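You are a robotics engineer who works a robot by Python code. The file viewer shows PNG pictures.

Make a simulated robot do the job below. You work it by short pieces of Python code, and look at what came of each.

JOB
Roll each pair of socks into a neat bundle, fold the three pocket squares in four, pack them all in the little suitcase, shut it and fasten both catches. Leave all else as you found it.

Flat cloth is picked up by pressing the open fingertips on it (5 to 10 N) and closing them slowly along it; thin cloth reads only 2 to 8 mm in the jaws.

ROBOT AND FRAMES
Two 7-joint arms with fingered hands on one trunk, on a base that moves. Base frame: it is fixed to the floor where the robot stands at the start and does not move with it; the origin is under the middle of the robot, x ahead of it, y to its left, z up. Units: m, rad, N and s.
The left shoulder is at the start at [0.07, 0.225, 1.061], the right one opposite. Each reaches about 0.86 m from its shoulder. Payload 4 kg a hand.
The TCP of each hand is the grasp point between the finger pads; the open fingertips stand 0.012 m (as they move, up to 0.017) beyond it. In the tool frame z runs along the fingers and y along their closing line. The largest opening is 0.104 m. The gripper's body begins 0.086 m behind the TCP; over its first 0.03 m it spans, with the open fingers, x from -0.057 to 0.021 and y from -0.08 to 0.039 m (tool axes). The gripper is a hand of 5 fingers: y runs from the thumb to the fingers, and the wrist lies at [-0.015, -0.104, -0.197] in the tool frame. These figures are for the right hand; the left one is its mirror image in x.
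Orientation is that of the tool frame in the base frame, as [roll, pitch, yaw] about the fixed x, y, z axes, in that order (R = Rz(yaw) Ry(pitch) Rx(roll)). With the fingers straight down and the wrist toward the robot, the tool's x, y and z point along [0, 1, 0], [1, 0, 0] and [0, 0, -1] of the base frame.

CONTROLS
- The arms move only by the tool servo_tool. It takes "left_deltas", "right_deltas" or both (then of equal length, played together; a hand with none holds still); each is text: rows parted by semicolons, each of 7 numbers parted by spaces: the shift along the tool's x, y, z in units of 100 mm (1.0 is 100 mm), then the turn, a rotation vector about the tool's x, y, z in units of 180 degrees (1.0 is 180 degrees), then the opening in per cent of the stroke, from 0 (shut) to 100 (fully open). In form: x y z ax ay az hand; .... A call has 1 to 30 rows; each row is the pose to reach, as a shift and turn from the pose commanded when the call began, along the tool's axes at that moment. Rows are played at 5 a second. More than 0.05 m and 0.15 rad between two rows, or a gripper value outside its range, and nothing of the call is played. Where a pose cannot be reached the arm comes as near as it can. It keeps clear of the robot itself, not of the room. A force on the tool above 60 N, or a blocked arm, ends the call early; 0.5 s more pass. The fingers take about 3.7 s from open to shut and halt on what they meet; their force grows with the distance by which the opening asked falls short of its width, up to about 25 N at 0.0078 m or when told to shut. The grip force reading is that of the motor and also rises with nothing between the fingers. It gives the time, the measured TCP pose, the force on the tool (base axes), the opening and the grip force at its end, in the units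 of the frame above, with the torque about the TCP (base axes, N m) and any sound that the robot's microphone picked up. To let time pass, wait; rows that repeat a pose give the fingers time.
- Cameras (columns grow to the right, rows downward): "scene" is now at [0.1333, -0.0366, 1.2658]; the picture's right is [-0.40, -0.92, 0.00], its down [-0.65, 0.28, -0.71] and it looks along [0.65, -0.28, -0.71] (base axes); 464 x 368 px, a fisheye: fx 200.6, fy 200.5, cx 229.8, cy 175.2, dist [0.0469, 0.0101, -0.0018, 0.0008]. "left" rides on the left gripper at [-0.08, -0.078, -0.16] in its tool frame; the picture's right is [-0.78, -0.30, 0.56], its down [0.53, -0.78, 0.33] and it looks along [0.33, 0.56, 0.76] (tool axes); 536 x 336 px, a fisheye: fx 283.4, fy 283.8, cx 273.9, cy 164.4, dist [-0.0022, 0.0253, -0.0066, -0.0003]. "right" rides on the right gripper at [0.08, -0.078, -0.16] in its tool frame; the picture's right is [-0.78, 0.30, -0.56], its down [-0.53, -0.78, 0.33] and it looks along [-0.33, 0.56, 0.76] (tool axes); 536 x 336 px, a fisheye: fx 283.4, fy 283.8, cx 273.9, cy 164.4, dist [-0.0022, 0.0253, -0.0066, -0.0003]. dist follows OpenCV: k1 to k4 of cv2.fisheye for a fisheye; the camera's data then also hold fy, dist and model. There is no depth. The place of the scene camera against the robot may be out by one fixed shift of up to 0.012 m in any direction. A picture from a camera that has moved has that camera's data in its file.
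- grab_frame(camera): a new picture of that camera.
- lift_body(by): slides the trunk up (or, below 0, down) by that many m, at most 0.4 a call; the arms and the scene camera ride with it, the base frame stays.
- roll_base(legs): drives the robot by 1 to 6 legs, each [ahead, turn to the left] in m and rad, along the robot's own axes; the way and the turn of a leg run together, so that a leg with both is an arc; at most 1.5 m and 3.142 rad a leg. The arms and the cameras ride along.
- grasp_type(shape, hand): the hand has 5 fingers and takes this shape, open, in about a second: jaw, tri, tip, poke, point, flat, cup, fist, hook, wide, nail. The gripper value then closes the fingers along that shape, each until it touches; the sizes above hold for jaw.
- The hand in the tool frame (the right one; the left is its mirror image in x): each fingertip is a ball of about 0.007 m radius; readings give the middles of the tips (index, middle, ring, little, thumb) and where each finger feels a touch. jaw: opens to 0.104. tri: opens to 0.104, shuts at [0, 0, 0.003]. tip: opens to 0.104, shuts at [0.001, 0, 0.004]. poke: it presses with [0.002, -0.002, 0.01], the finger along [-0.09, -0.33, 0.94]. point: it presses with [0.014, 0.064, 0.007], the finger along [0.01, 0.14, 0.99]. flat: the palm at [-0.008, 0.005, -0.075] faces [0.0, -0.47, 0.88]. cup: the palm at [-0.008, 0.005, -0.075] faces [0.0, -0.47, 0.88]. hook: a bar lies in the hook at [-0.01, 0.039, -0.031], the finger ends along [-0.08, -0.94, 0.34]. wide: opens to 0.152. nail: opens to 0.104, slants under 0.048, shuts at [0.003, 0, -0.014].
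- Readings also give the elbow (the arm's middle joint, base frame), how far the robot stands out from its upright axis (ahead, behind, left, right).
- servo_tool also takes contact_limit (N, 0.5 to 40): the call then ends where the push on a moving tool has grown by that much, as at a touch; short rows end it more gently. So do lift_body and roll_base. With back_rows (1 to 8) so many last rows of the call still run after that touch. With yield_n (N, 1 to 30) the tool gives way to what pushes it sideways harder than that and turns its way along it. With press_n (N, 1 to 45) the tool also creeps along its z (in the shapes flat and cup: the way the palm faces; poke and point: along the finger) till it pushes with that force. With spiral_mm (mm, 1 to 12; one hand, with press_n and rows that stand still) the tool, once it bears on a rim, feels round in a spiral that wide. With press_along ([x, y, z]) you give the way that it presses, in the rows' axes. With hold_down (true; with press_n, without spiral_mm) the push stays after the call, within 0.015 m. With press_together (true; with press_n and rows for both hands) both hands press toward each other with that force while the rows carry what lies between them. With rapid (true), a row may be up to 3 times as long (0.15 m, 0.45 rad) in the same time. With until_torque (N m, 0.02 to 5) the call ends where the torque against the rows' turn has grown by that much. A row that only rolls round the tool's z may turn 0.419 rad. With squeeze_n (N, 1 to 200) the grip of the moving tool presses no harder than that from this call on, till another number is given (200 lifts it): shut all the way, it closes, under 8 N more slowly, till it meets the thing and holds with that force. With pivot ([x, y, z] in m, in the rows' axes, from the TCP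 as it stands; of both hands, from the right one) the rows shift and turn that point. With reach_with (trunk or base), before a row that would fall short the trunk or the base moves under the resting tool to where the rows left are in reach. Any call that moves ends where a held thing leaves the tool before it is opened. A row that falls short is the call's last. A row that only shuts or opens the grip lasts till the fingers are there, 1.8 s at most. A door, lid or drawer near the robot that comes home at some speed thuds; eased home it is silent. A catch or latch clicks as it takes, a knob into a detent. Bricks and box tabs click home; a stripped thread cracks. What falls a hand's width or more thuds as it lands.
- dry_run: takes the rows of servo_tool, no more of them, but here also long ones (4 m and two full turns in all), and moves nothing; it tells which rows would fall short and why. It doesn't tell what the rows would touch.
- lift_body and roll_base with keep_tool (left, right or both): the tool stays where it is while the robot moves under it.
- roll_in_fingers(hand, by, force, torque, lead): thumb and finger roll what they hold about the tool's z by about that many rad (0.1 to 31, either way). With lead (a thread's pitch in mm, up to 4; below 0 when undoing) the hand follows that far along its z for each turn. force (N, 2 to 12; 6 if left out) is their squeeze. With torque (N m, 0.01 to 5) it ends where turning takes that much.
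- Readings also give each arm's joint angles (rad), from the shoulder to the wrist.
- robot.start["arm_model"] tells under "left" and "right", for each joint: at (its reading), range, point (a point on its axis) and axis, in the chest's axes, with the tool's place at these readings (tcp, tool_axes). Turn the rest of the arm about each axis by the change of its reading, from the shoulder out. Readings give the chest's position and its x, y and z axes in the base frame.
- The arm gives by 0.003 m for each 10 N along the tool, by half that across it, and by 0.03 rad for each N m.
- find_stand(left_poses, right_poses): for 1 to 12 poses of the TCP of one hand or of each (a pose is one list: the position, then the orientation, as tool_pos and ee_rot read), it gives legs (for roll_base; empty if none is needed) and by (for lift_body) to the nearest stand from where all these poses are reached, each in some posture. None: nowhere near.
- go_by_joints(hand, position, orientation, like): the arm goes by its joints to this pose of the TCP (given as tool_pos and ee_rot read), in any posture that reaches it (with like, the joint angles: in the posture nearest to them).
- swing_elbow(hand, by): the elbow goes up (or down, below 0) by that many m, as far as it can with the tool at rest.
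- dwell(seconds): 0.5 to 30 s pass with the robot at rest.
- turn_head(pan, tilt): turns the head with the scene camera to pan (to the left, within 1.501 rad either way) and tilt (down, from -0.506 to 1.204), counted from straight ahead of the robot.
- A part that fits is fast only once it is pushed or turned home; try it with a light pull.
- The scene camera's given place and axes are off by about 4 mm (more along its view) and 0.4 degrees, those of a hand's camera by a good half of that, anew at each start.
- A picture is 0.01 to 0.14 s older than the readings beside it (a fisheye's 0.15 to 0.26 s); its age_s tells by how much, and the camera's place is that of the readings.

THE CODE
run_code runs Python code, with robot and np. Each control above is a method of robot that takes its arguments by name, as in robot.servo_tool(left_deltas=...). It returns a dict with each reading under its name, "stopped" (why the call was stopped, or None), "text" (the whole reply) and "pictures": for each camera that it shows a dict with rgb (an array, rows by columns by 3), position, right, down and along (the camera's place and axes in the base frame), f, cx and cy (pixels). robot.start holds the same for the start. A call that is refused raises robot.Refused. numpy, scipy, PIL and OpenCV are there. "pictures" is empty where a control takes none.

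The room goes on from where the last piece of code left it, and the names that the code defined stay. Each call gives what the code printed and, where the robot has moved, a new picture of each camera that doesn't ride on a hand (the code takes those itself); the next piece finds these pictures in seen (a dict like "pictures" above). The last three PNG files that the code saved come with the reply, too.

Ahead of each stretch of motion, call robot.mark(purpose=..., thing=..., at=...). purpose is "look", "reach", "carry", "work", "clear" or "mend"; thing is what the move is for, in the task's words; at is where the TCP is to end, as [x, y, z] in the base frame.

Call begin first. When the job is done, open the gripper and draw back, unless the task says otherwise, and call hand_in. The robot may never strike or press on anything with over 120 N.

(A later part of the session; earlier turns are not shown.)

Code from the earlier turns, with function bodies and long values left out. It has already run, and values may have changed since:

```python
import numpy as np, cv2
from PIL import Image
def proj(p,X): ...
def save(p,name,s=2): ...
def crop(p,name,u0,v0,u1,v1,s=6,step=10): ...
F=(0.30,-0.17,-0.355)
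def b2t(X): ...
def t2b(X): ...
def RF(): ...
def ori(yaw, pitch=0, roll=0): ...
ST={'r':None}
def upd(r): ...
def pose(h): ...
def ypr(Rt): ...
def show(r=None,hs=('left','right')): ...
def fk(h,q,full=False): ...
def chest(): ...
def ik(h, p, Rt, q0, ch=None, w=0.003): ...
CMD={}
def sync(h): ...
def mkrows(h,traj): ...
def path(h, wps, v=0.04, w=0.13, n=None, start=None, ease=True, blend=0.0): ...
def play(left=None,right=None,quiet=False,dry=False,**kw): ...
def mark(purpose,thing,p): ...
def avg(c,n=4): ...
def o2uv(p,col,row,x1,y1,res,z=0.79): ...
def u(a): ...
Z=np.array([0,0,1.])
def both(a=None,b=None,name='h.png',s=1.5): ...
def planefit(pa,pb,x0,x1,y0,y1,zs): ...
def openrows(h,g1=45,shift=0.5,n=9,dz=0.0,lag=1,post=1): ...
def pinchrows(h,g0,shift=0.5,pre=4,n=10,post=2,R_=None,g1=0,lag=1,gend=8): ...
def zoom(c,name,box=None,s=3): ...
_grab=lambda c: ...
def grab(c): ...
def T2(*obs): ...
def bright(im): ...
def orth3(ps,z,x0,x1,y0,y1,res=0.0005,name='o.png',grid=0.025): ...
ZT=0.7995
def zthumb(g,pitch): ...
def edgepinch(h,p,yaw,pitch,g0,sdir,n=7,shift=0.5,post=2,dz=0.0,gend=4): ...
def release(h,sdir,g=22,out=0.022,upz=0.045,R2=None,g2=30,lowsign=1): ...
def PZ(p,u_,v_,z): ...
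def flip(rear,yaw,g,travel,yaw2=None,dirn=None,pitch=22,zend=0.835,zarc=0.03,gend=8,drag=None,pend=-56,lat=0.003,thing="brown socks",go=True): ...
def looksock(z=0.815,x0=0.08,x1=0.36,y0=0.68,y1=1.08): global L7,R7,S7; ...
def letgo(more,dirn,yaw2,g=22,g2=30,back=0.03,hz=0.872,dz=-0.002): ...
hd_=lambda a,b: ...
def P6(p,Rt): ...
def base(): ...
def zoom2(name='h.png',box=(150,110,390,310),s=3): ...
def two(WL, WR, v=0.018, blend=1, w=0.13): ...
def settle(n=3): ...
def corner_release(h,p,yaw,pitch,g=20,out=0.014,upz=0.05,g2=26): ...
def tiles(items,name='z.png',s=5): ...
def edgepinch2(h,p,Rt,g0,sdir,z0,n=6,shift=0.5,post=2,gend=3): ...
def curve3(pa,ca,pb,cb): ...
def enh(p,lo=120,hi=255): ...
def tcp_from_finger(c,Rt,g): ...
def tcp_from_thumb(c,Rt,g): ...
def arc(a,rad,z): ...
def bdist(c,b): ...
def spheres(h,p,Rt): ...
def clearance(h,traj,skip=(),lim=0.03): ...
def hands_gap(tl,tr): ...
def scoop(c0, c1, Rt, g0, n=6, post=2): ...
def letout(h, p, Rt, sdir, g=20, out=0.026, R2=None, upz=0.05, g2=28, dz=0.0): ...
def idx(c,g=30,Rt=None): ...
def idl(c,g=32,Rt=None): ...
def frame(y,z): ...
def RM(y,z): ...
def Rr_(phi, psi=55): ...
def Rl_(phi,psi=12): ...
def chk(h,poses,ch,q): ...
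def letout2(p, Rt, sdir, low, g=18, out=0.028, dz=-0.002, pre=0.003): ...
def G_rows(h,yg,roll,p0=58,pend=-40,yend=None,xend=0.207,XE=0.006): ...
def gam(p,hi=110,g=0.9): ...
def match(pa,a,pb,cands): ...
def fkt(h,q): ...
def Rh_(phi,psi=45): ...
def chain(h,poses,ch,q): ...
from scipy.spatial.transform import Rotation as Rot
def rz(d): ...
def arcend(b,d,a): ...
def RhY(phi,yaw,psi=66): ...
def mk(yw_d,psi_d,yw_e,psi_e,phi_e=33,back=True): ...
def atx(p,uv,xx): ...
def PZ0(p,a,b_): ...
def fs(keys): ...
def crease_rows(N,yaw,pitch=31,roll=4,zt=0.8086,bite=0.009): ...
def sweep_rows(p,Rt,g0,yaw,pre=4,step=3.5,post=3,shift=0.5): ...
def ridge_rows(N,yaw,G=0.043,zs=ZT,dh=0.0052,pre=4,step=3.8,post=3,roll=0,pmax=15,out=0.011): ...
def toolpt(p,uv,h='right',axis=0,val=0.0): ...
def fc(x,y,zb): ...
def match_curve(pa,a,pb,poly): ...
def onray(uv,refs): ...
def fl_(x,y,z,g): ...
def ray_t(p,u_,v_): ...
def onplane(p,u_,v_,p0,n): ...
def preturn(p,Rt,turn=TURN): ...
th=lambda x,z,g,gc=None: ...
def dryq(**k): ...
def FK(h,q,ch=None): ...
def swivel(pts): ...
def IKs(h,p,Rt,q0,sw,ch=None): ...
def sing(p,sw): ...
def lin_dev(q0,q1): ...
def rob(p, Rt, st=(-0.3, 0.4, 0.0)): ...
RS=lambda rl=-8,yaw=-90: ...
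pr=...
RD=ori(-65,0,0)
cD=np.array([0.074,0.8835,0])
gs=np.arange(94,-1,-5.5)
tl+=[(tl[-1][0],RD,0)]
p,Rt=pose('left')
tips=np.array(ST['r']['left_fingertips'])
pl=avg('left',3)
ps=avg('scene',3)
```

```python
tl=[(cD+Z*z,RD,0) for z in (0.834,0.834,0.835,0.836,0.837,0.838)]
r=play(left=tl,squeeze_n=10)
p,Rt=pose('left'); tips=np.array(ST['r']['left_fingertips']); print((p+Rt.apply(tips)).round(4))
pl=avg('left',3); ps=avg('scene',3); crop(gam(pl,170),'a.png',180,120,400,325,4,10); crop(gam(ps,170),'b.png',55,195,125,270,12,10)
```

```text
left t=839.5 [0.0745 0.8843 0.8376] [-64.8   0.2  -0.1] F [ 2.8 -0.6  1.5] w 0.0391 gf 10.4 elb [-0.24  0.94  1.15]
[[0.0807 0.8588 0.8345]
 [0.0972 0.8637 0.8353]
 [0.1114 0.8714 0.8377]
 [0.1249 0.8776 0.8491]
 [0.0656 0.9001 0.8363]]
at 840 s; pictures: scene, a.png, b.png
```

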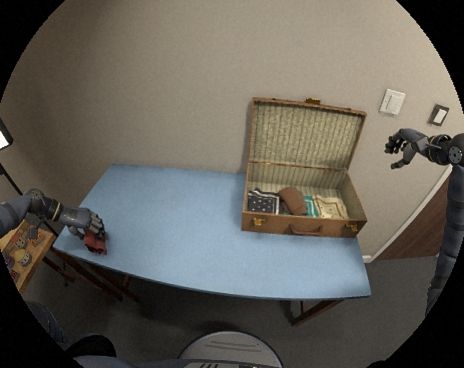

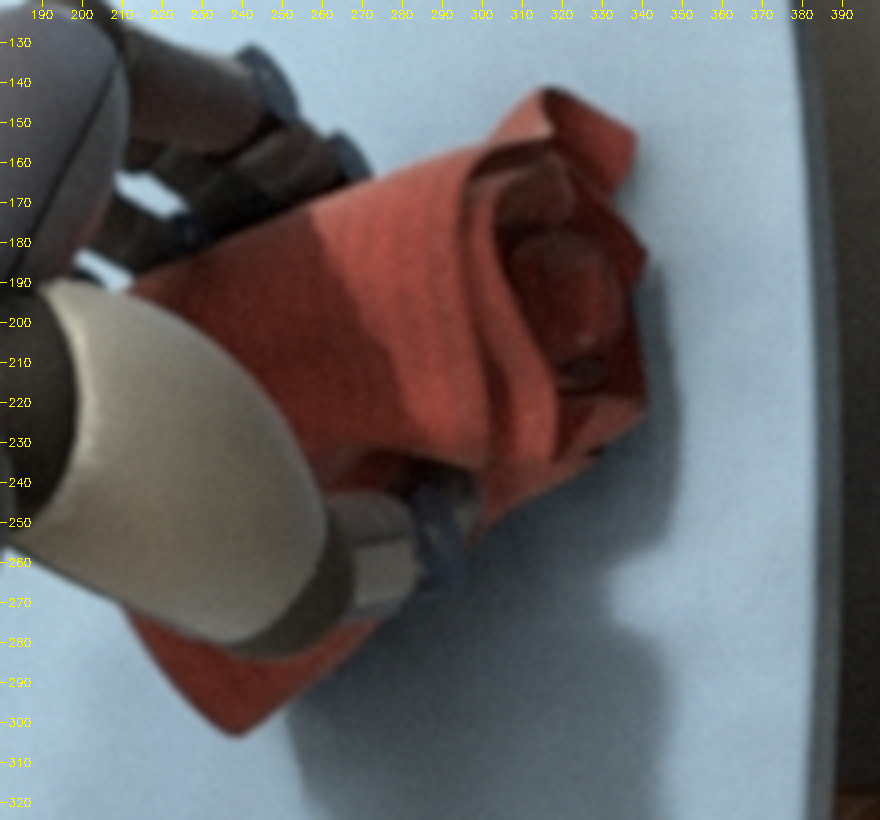

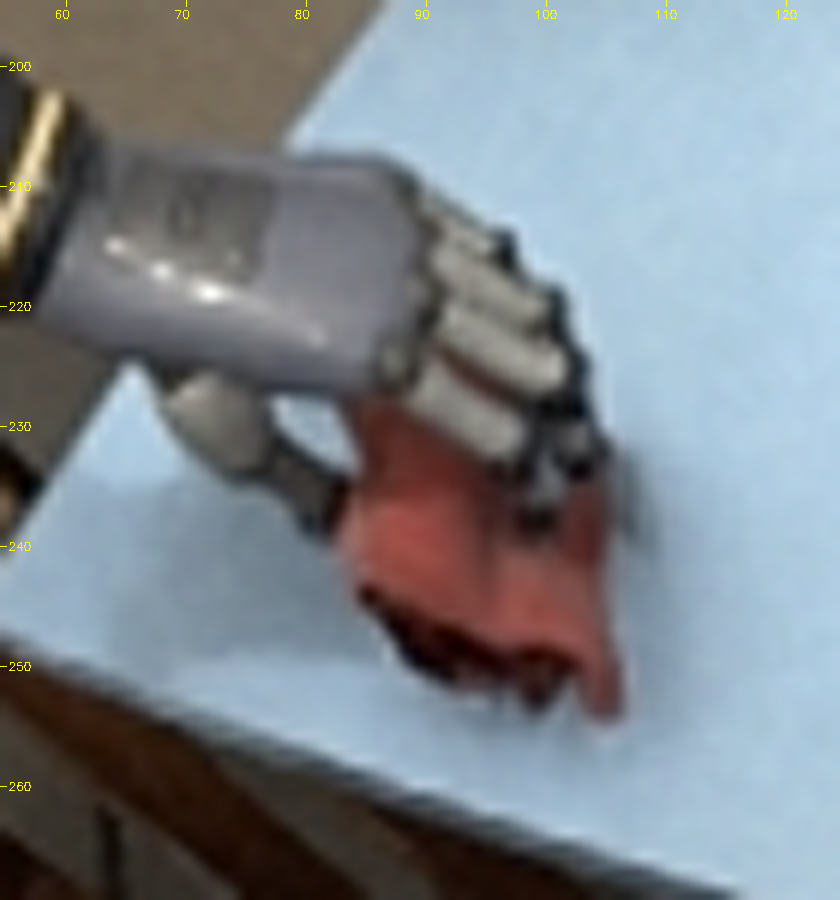

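```python
WL=[(cD+[0,0,0.87],RD,0),(cD+[0.01,-0.02,0.94],ori(-60,0,0),0),(np.array([0.19,0.56,1.0]),ori(-25,0,0),0),(np.array([0.285,0.36,0.995]),ori(4,0,0),0),(np.array([0.300,0.335,0.965]),ori(10,0,0),0)]
tl=path('left',WL[:1],v=0.012)+path('left',WL[1:],v=0.032,blend=1.5,start=WL[0])
t=dryq(left=tl); print(len(tl),t,clearance('left',tl))
fut=[(np.array([0.305,0.335,0.92]),ori(10,0,0),0),(np.array([0.34,0.335,0.86]),ori(10,0,0),0),(np.array([0.33,0.335,0.855]),ori(10,18,0),0)]
print(dryq(left=path('left',WL+fut,v=0.045)))
```

```text
left clear {}
26 every row is in reach {}
every row is in reach
at 843 s; pictures: scene
```

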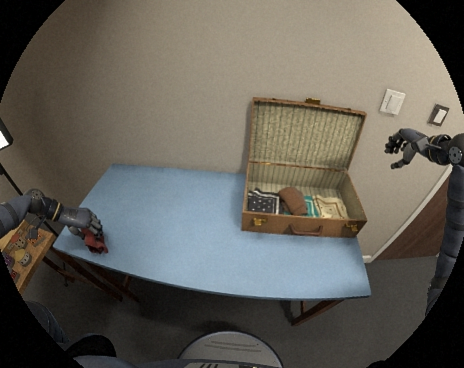

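```python
mark('carry','red pair of socks',(0.33,0.335,0.857))
r=play(left=tl)
pl=avg('left',3); pr=avg('right',2); ps=avg('scene',3); both(gam(pl,200),pr); crop(gam(ps,200),'a.png',215,130,335,240,8,10)
```

```text
left t=848.5 [0.2999 0.3354 0.9648] [ 9.9  0.  -0.3] F [ 1.2 -1.3  0.6] w 0.0196 gf 10.0 elb [0.1  0.63 1.12]
at 849 s; pictures: scene, h.png, a.png
```

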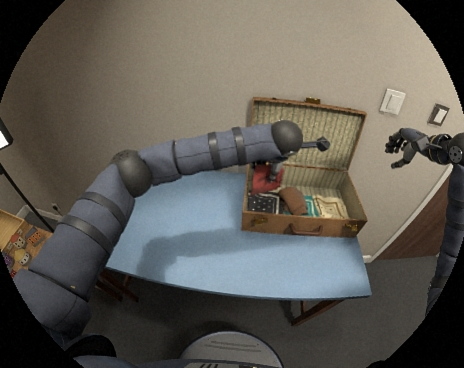

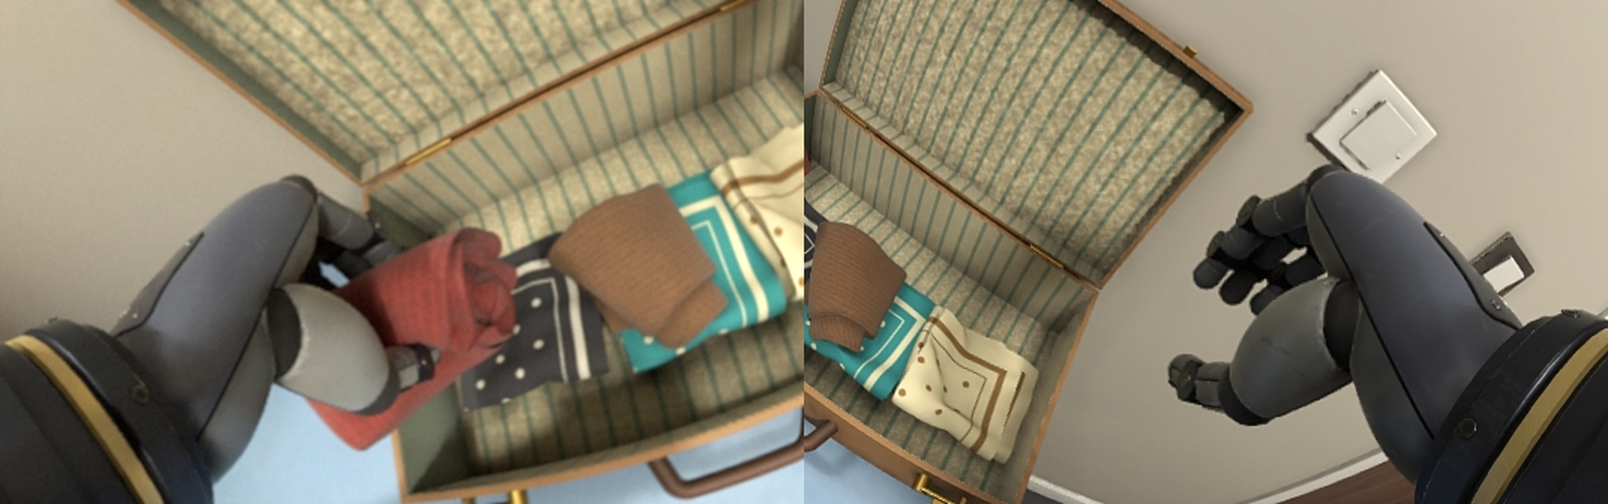

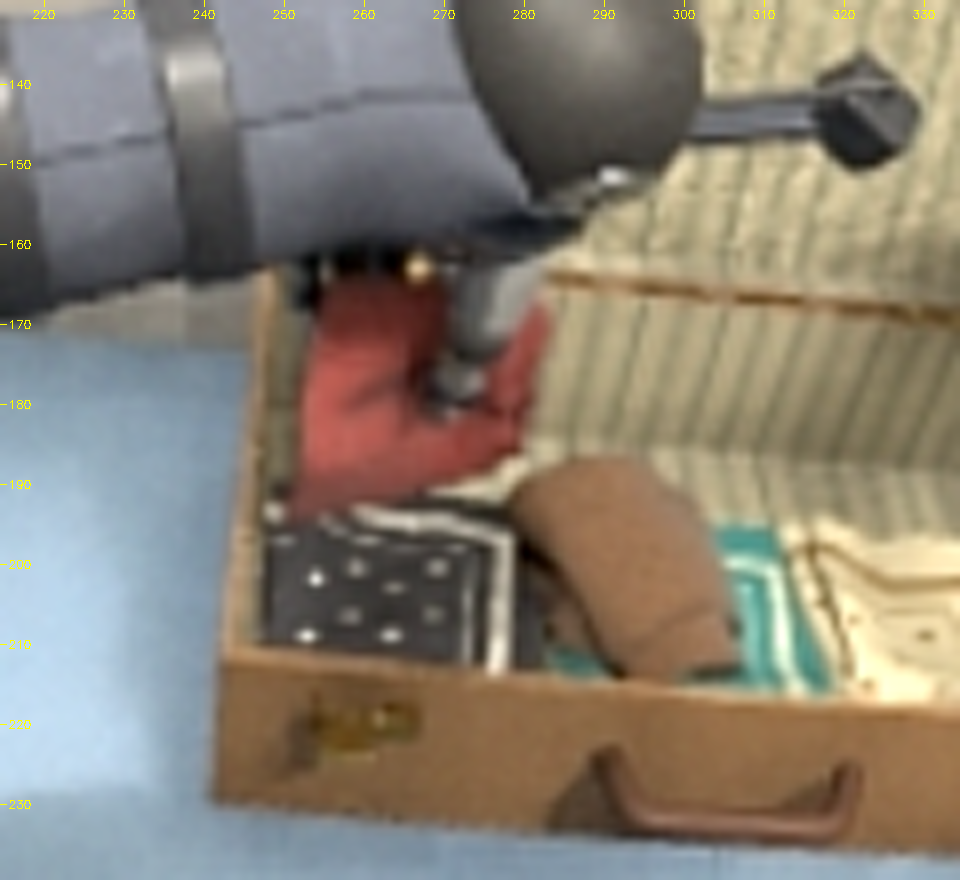

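```python
p,Rt=pose('left'); Xa=T2((pl,238,298),(ps,251,195)); Xb=T2((pl,325,153),(ps,283,168)); print(Xa-p,Xb-p)
yk=float(np.clip(0.390-(Xa[1]-p[1]),0.325,0.337)); print(yk)
RW=[(0.301,0.95,0,0),(0.303,0.93,0,0),(0.306,0.91,0,0),(0.314,0.892,0,0),(0.325,0.877,0,0),(0.336,0.866,1,0),(0.342,0.860,3,0),(0.340,0.857,8,0),(0.336,0.855,13,0),(0.335,0.854,14,26),(0.335,0.854,13,32),(0.335,0.854,11,38),(0.335,0.854,10,44),(0.335,0.854,8,50),(0.335,0.855,7,56),(0.335,0.856,5,62),(0.335,0.858,4,68),(0.335,0.862,3,74),(0.335,0.869,2,80),(0.335,0.881,1,85),(0.334,0.90,0,88),(0.332,0.925,0,88),(0.325,0.95,0,88),(0.312,0.97,0,88)]
tl=[(np.array([x,yk,z]),ori(8,pt,-2),g) for x,z,pt,g in RW]
t=dryq(left=tl); print(t)
if 'every row' in t:
    r=play(left=tl[:9])
    mark('clear','red pair of socks',tl[-1][0])
    if not r['stopped']: r=play(left=tl[9:])
    settle(); pl=avg('left',3); pr=avg('right',2); ps=avg('scene',3); both(gam(pl,200),pr); crop(gam(ps,200),'a.png',235,150,355,240,8,10)
```

```text
[0.249  0.3932 0.9429] [0.006 0.006]
[0.3288 0.2932 0.9767] [0.0057 0.0057]
[-0.05097854  0.05784958 -0.02193575] [ 0.02885778 -0.04221234  0.01194056]
0.33215041608505863
every row is in reach
left t=851.3 [0.3364 0.3329 0.8553] [ 8.2 13.1 -2.2] F [1.4 0.3 0.4] w 0.0196 gf 10.4 elb [0.09 0.63 1.06]
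left t=854.8 [0.3119 0.3327 0.9704] [ 8.   0.1 -1.9] F [ 2.6 -0.7 -0.1] w 0.0925 gf 0.0 elb [0.1  0.63 1.12]
at 855 s; pictures: scene, h.png, a.png
```

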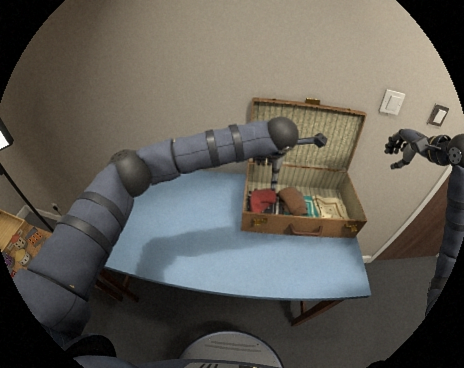

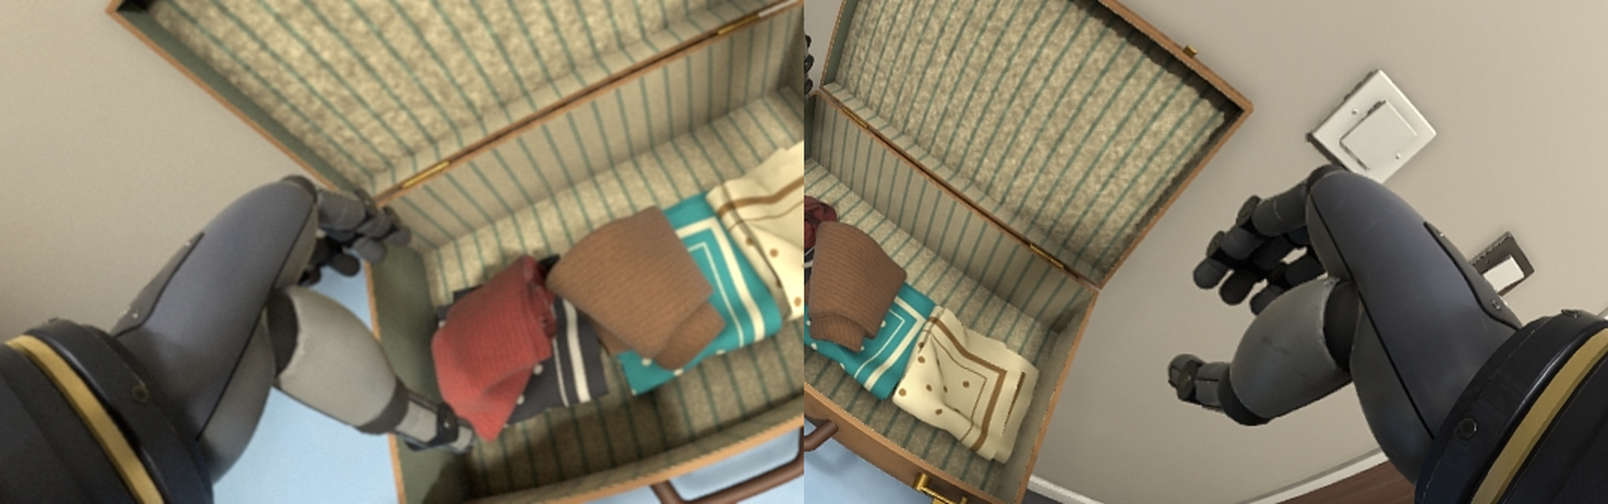

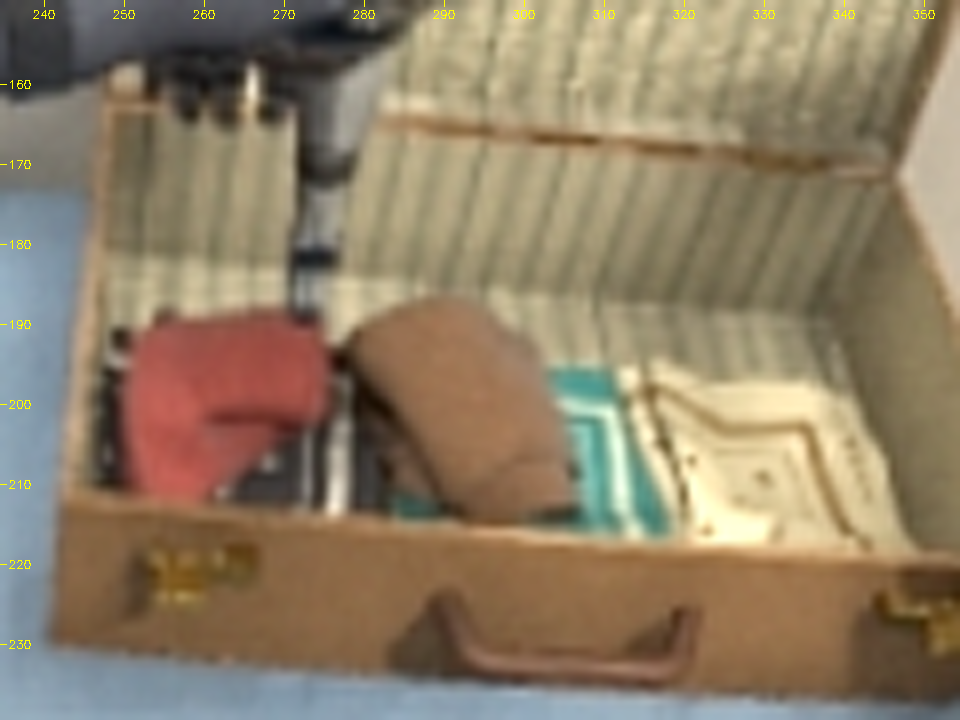

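```python
crop(gam(pl,220),'a.png',275,120,500,310,4,10)
def campic(h,p,Rt):
    s=1 if h=='right' else -1
    base_=dict(pr if h=='right' else pl)
    Rb=Rot.from_euler('z',F[2])*Rt
    base_['position']=np.array(t2b(p+Rt.apply([0.08*s,-0.078,-0.16])))
    base_['right']=Rb.apply([-0.78,0.30*s,-0.56*s]); base_['down']=Rb.apply([-0.53*s,-0.78,0.33]); base_['along']=Rb.apply([-0.33*s,0.56,0.76])
    return base_
for p_,R_ in [((0.17,0.50,0.98),ori(-35,30,0)),((0.15,0.47,0.95),ori(-15,30,0)),((0.16,0.47,0.95),ori(-25,25,0))]:
    c=campic('left',np.array(p_),R_); print(b2t(c['position']).round(2),[np.round(proj(c,t2b(X))) for X in [(0.2,0.345,0.87),(0.2,0.07,0.87),(0.2,0.19,0.91),(0.5,0.19,1.15),(0.35,0.19,1.11)]])
for p_,R_ in [((0.44,0.17,1.19),ori(0,35,0)),((0.45,0.185,1.18),ori(0,40,0))]:
    c=campic('right',np.array(p_),R_); print(b2t(c['position']).round(2),[np.round(proj(c,t2b(X))) for X in [(0.504,0.192,1.148),(0.494,0.33,1.142)]])
```

```text
[0.   0.52 1.08] [array([416., 158.]), array([479.,  39.]), array([449.,  55.]), array([251.,  -8.]), array([303., -27.])]
[-0.01  0.43  1.05] [array([416., 154.]), array([540.,  22.]), array([489.,  38.]), array([288., -58.]), array([331., -75.])]
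[0.   0.46 1.06] [array([398., 148.]), array([495.,  14.]), array([454.,  31.]), array([245., -50.]), array([294., -69.])]
[0.28 0.25 1.28] [array([217., 191.]), array([ 82., 117.])]
[0.29 0.26 1.25] [array([233., 203.]), array([ 90., 126.])]
at 855 s; pictures: a.png
```

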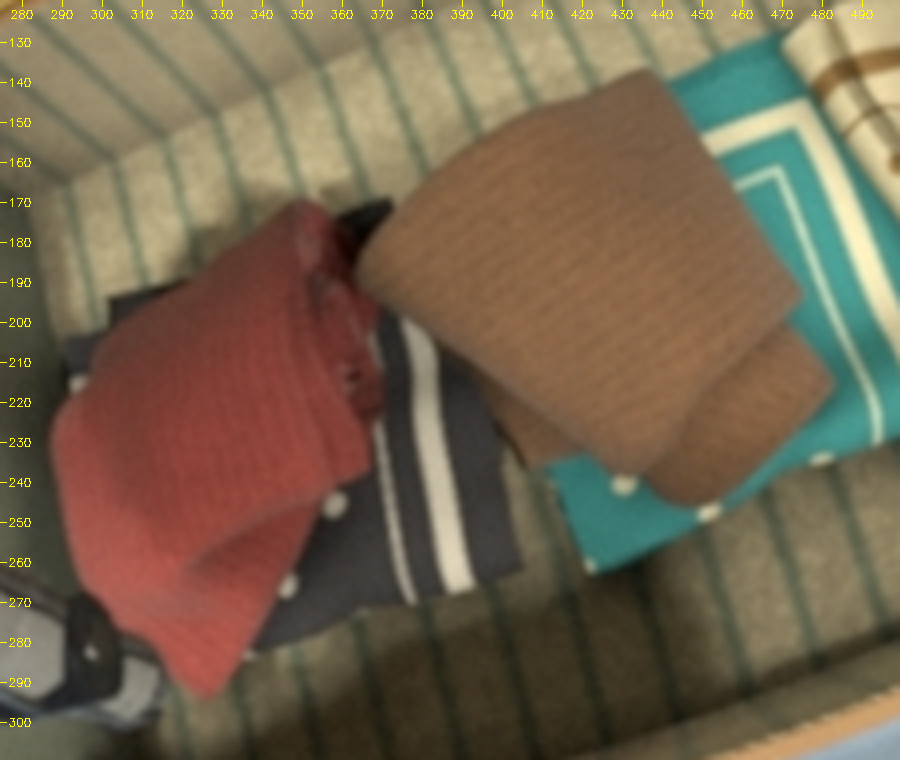

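```python
tr=path('right',[(np.array([0.34,0.08,1.165]),ori(0,30,0),28),(np.array([0.448,0.180,1.185]),ori(0,38,0),24)],v=0.028,blend=1.5)
tl=path('left',[(np.array([0.245,0.42,0.985]),ori(-10,12,0),65),(np.array([0.16,0.48,0.96]),ori(-30,28,0),40)],n=len(tr),blend=1.5)
t=dryq(left=tl,right=tr); print(len(tr),t); hands_gap(tl,tr); clearance('left',tl)
if 'every row' in t:
    mark('reach','suitcase lid',(0.504,0.192,1.15))
    r=play(left=tl,right=tr)
    settle(); pl=avg('left',5); pr=avg('right',5); ps=avg('scene',4); both(pl,pr)
```

```text
11 every row is in reach
gap (np.float64(0.154), 'cam', 'cam', 1)
left clear {}
left t=857.6 [0.16   0.4801 0.9597] [-29.8  28.   -0.1] F [ 1.2 -1.2  2.1] w 0.0407 gf 0.0 elb [-0.05  0.89  1.09]
right t=857.6 [0.4479 0.1812 1.1853] [-0.1 38.1  0.2] F [ 1.3 -2.3  0.6] w 0.0251 gf 0.1 elb [0.07 0.05 1.05]
at 858 s; pictures: scene, h.png
```

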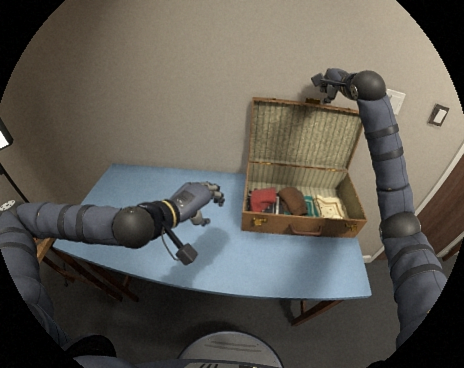

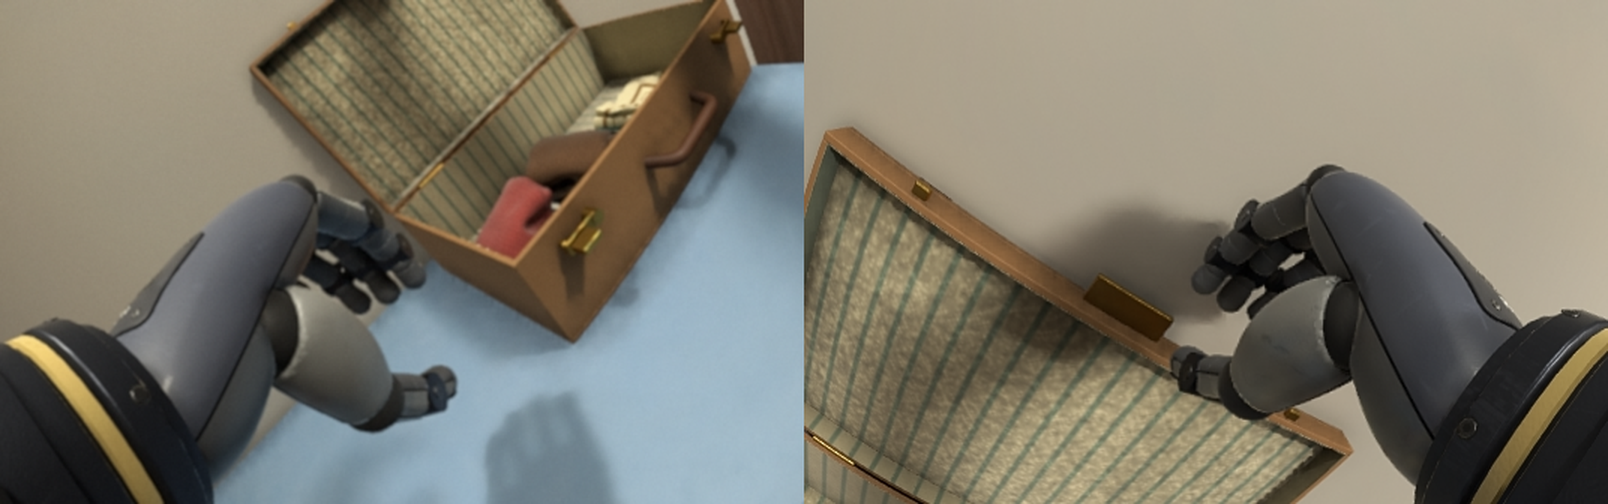

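```python
crop(gam(pr,200),'a.png',170,165,270,250,10,10); crop(gam(pl,200),'b.png',360,125,415,180,16,5); crop(gam(ps,200),'c.png',240,85,380,130,9,10)
pl1,pr1,ps1=pl,pr,ps
```

```text
at 858 s; pictures: a.png, b.png, c.png
```

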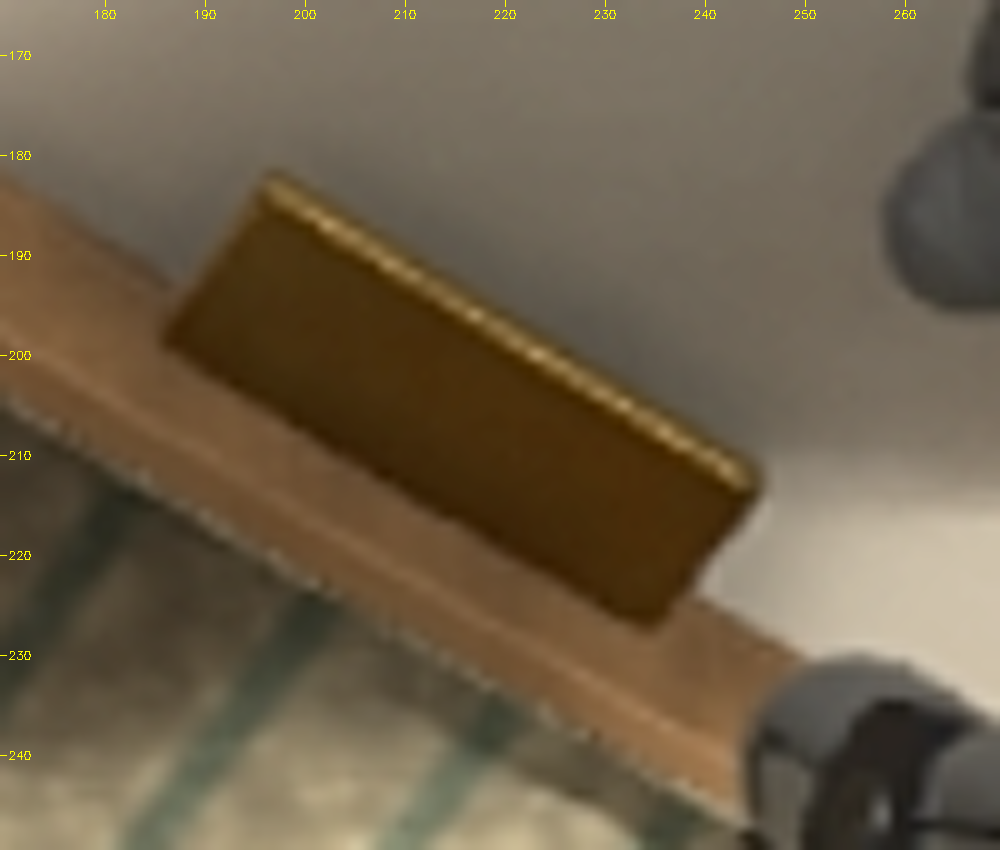

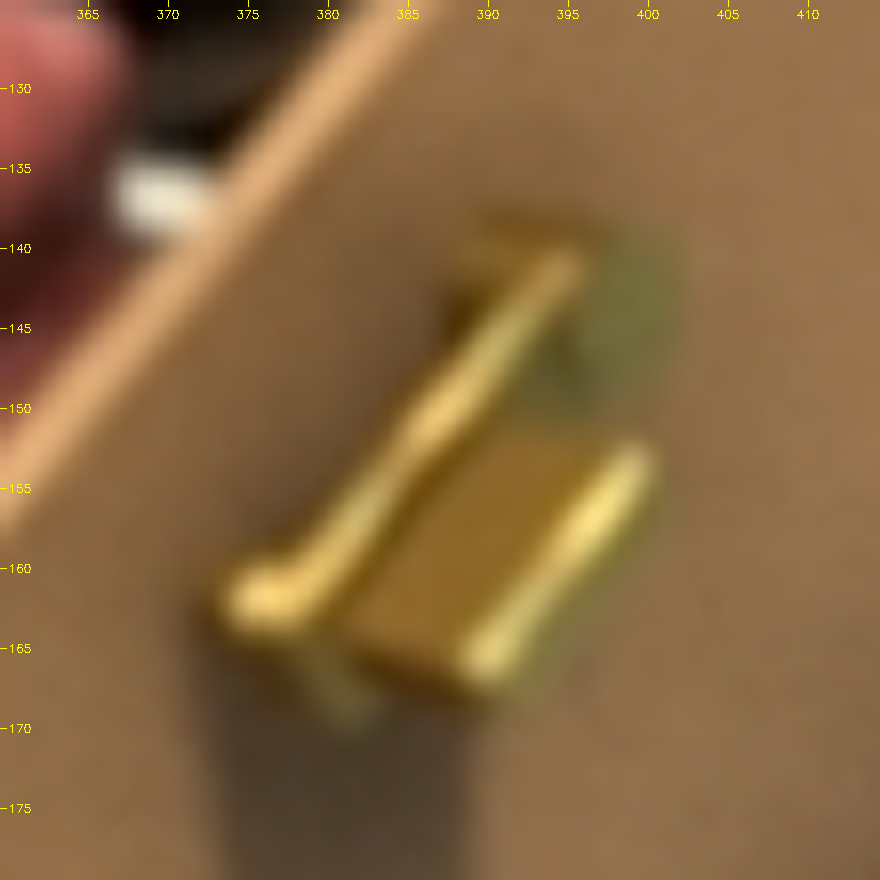

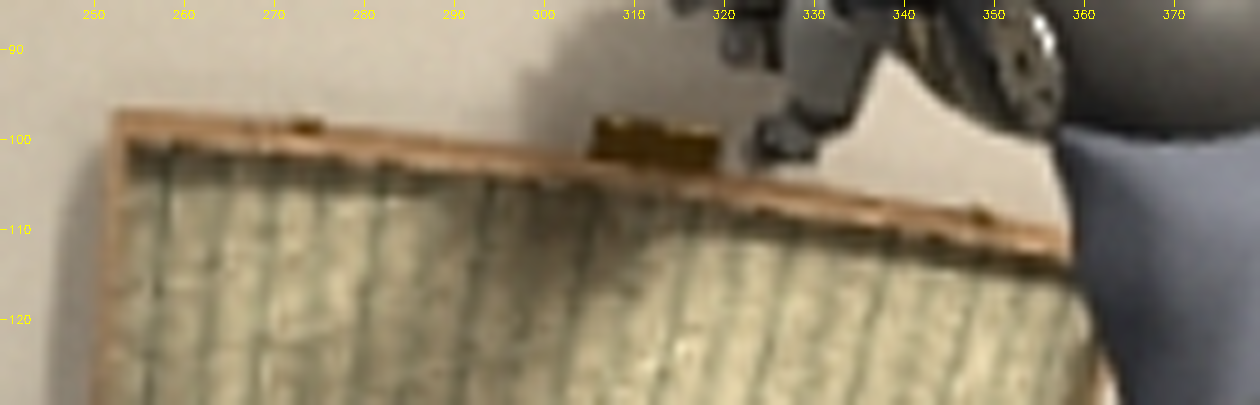

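```python
crop(gam(pr,220),'a.png',0,75,100,145,10,5); crop(gam(pl,220),'b.png',158,5,208,65,14,5); crop(gam(pl,220),'c.png',245,0,400,160,6,10)
```

```text
at 858 s; pictures: a.png, b.png, c.png
```

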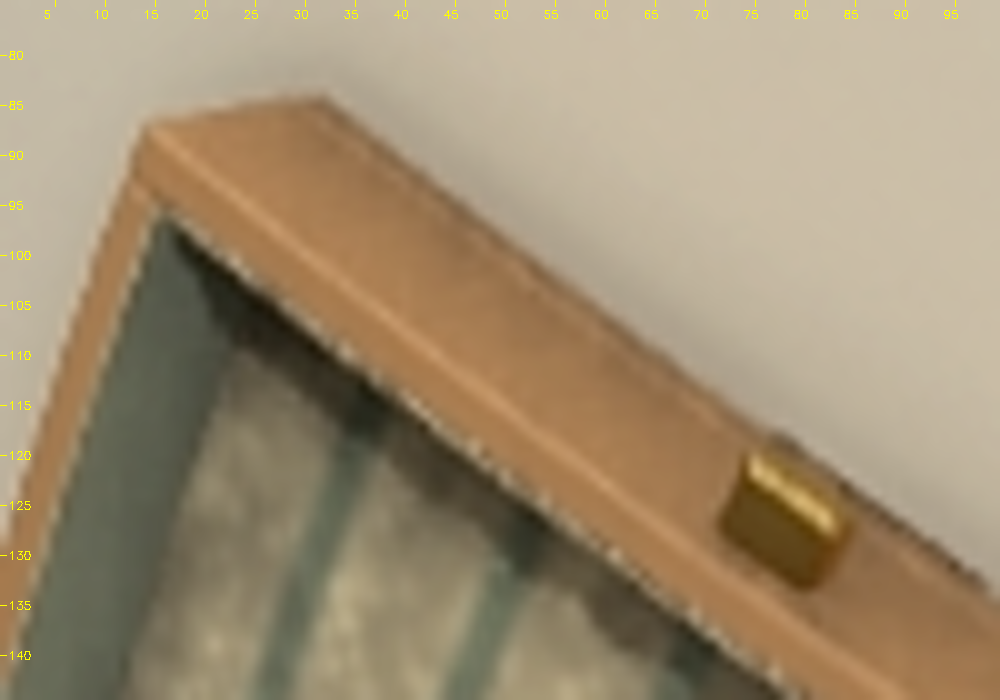

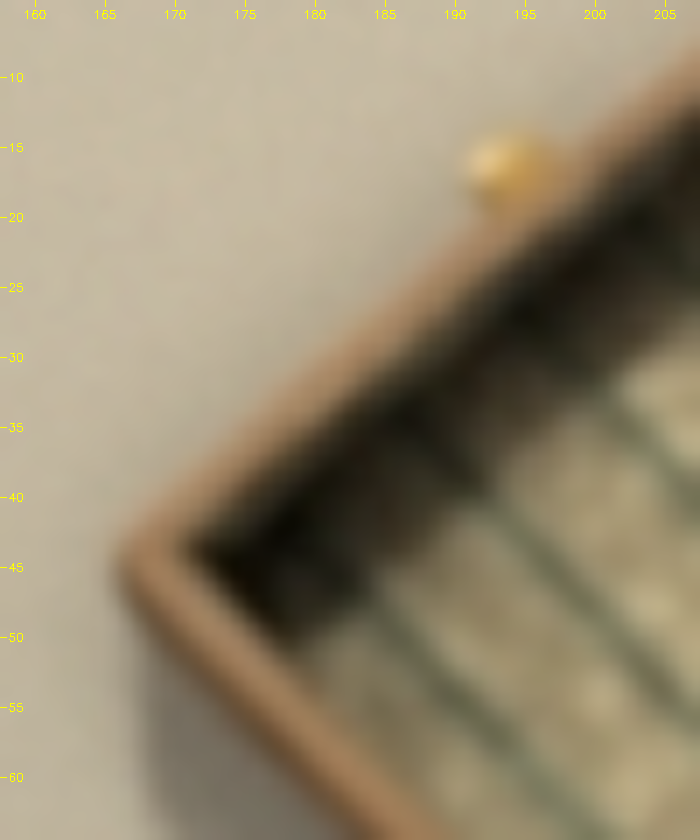

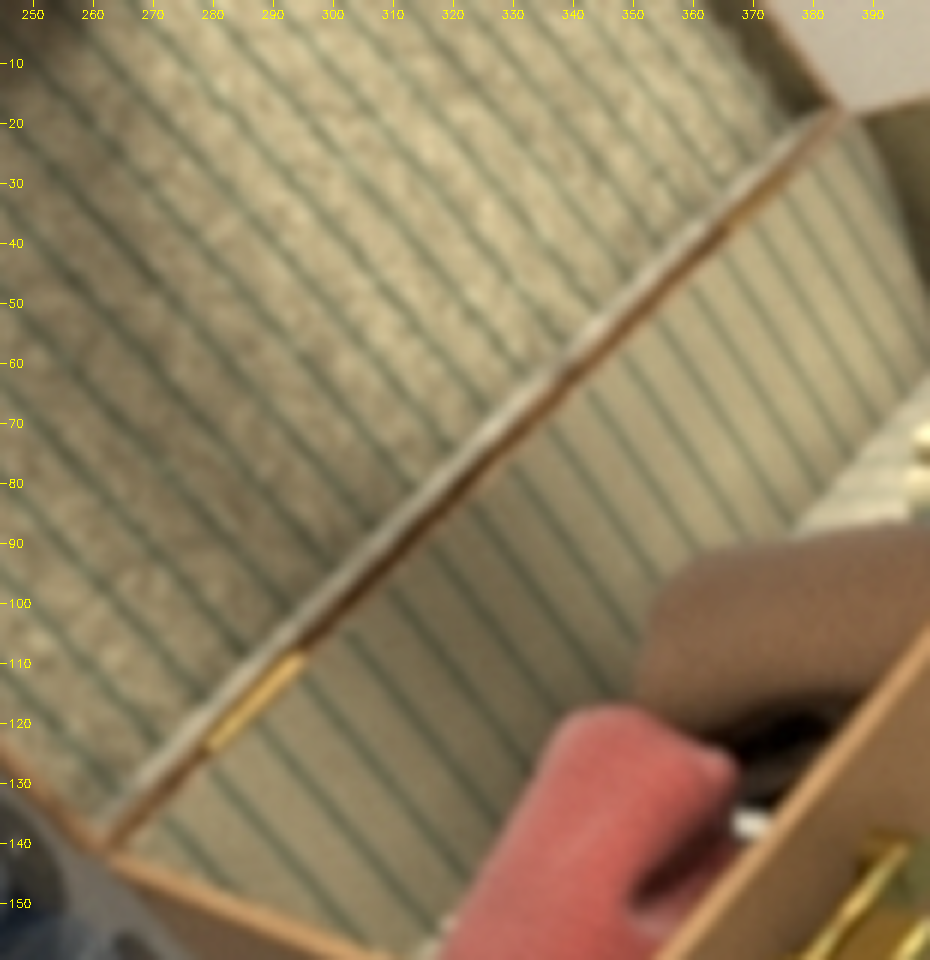

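```python
C1=T2((pr,14.2,86.8),(pl,166.3,43.8)); C1b=T2((pr,16,95.5),(pl,170.5,43.7))
S1=T2((pr,79,123.5),(pl,194,14.8))
Hl=T2((pl,285.5,117),(ps,266,163.2))
ang=np.radians(9); nL=np.array([np.sin(ang),0,np.cos(ang)])   # normal of the lid's front face
print('outer corner',onplane(pr,31.5,83.8,C1,nL).round(4))
Ta=onplane(pr,185.7,198.7,C1,nL); Tb=onplane(pr,234.5,227.5,C1,nL); print('tab base',Ta.round(4),Tb.round(4))
mL=np.array([np.cos(ang),0,-np.sin(ang)])
print('tab top',onplane(pr,195.5,184,Ta,mL).round(4),onplane(pr,244.5,213.5,Tb,mL).round(4))
print('stud L',onplane(pr,71.5,126.5,C1,nL).round(4),onplane(pr,80.5,133.7,C1,nL).round(4))
print('right corner',onplane(pr,366,300.5,C1,nL).round(4),'right stud',onplane(pr,324,279,C1,nL).round(4))
for nm,(a,b) in dict(frontL=(344,177),frontR=(482,0),backL=(262,141)).items(): print(nm); PZ(pl,a,b,0.897)
PZ(pl,382,229,ZT); PZ(pl,501,45,ZT)
print('red top',onplane(pl,343,117,(0,0.37,0),np.array([0,1.,0])).round(3))
```

```text
[0.4811 0.4027 1.138 ] [0.002 0.002]
[0.4804 0.3975 1.133 ] [0.0018 0.0018]
[0.4843 0.3325 1.1454] [0.0018 0.0018]
[0.4542 0.3394 0.9015] [0.0006 0.0006]
outer corner [0.5136 0.4089 1.1329]
tab base [0.4965 0.2261 1.1356] [0.4957 0.1751 1.1357]
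tab top [0.499  0.2261 1.1515] [0.4983 0.1755 1.1519]
stud L [0.4904 0.3413 1.1365] [0.4892 0.3307 1.1367]
right corner [ 0.4767 -0.0022  1.1387] right stud [0.4837 0.066  1.1376]
frontL
[0.2174 0.4065 0.897 ]
frontR
[0.2059 0.0231 0.897 ]
backL
[0.4695 0.398  0.897 ]
[0.218  0.4079 0.7995]
[0.2099 0.0046 0.7995]
red top [0.215 0.37  0.945]
at 858 s; pictures: none, as the robot has not moved
```

```python
HG=np.array([0.453,0.208,0.899])
def lidp(al,r_,n_):
    a=np.radians(al); return HG+r_*np.array([-np.cos(a),0,np.sin(a)])+n_*np.array([np.sin(a),0,np.cos(a)])
def lidF(al,r_,n_,de,g):
    Rt=ori(0,90-al+de,0); return (tcp_from_finger(lidp(al,r_,n_),Rt,g),Rt,g)
def lidT(al,r_,n_,de,g):
    Rt=ori(0,90-al+de,0); return (tcp_from_thumb(lidp(al,r_,n_),Rt,g),Rt,g)
W=[lidF(96.2,0.283,0.024,37,38),lidF(96.2,0.270,0.0305,34,38),lidF(96.2,0.2505,0.0305,33,38)]
tr=path('right',W,v=0.011,blend=0.7); print(len(tr),dryq(right=tr))
P1=[lidF(96.2,0.2505,0.028,31,38),lidF(93,0.2505,0.028,23,36),lidF(89,0.2505,0.028,12,33),lidF(85.5,0.2505,0.028,3,27),lidF(83,0.2505,0.028,0,19),lidF(81,0.2505,0.029,0,12),lidT(75,0.250,0.0075,-1,12),lidT(68,0.250,0.0075,-2,12),lidT(60,0.250,0.0075,-3,12)]
P2=[lidT(50,0.250,0.0075,-8,19),lidT(40,0.250,0.0075,-16,25),lidT(28,0.250,0.0075,-22,26),lidT(15,0.250,0.0075,-27,26),lidT(5,0.250,0.0075,-30,27),lidT(0,0.250,0.0065,-30,27)]
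al=path('right',W+P1+P2,v=0.03); print(len(al),dryq(right=al))
print(hands_gap([ (CMD['left'][0],CMD['left'][1],40)]*len(al),al))
r=play(right=tr)
pr=avg('right',4); crop(gam(pr,200),'a.png',170,130,330,290,6,10)
p,Rt=pose('right'); print((p+Rt.apply(np.array(ST['r']['right_fingertips']))).round(4))
```

```text
9 every row is in reach
19 every row is in reach
gap (np.float64(0.149), 'cam', 'cam', 15)
(np.float64(0.149), 'cam', 'cam', 15)
right t=859.9 [0.4669 0.2095 1.1573] [-1.2 30.4  0.1] F [-36.4  -4.8  13.2] w 0.0374 gf 0.0 elb [0.08 0.09 1.06]
   right_touch [None, [-0.0102, 0.0413, -0.0038], [-0.029, 0.0452, -0.0086], None, None]
[[0.4922 0.2157 1.1681]
 [0.4869 0.1989 1.1655]
 [0.4893 0.182  1.171 ]
 [0.4848 0.1672 1.1823]
 [0.4435 0.2102 1.1404]]
at 860 s; pictures: scene, a.png
```

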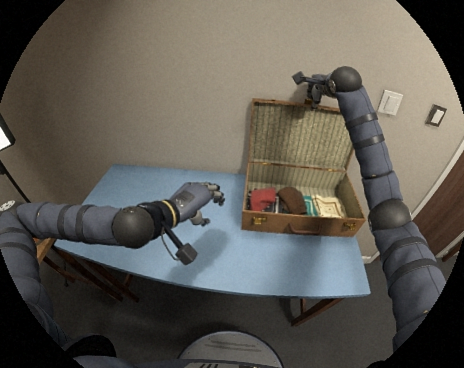

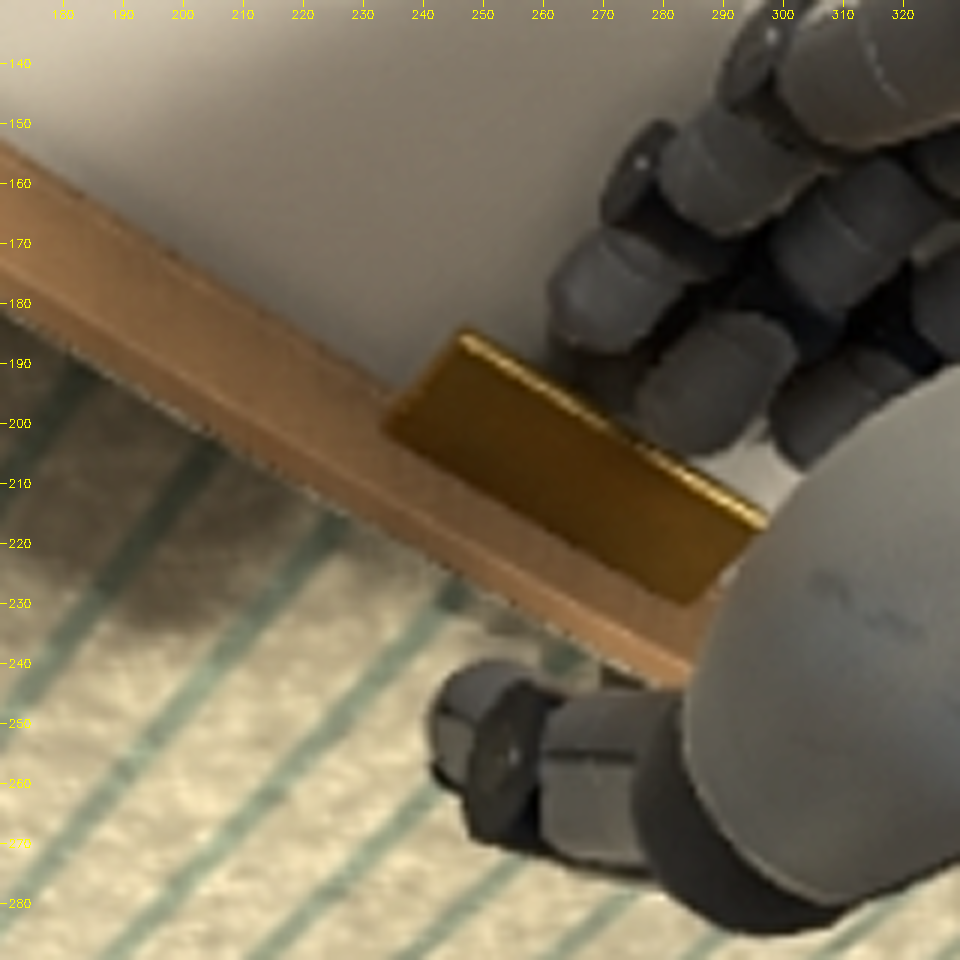

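```python
print(base(),CMD['right'][0])
p0=CMD['right'][0]
mark('mend','suitcase lid',(0.457,0.208,1.165))
tr=[(p0+[-0.010,0,0.004],ori(0,27,0),38),(p0+[-0.021,0,0.013],ori(0,27,0),38),(p0+[-0.026,0,0.019],ori(0,27,0),38)]
r=play(right=tr); print(base())
settle(); pr=avg('right',4); pl=avg('left',4); ps=avg('scene',4); both(pl,pr); crop(gam(pr,200),'a.png',170,130,330,290,6,10)
p,Rt=pose('right'); print((p+Rt.apply(np.array(ST['r']['right_fingertips']))).round(4))
for X in ((0.218,0.4079,ZT),(0.2099,0.0046,ZT),(0.4811,0.4027,1.138)): print(np.round(proj(pl,t2b(X)),1),np.round(proj(pl1,t2b(X)),1))
Image.fromarray(np.hstack([pl1['rgb'],pl['rgb']])).resize((1608,504)).save('b.png')
```

```text
[-0.2985  0.3905  0.004 ] [0.48468634 0.208      1.1362457 ]
right t=861.0 [0.4559 0.2099 1.1549] [-0.4 27.1  0.1] F [-8.  -0.6 -4.2] w 0.0422 gf 0.0 elb [0.08 0.09 1.06]
   right_touch [None, [-0.0109, 0.0521, -0.0039], None, None, None]
[-0.2982  0.3905  0.004 ]
[[0.4817 0.2164 1.1642]
 [0.4885 0.1992 1.1664]
 [0.4808 0.1822 1.1678]
 [0.4757 0.1678 1.1787]
 [0.4316 0.2103 1.1393]]
[382.2 228.8] [382. 229.]
[501.   45.5] [501.  45.]
[166.3  44.2] [165.1  43.7]
at 861 s; pictures: scene, h.png, a.png, b.png
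```

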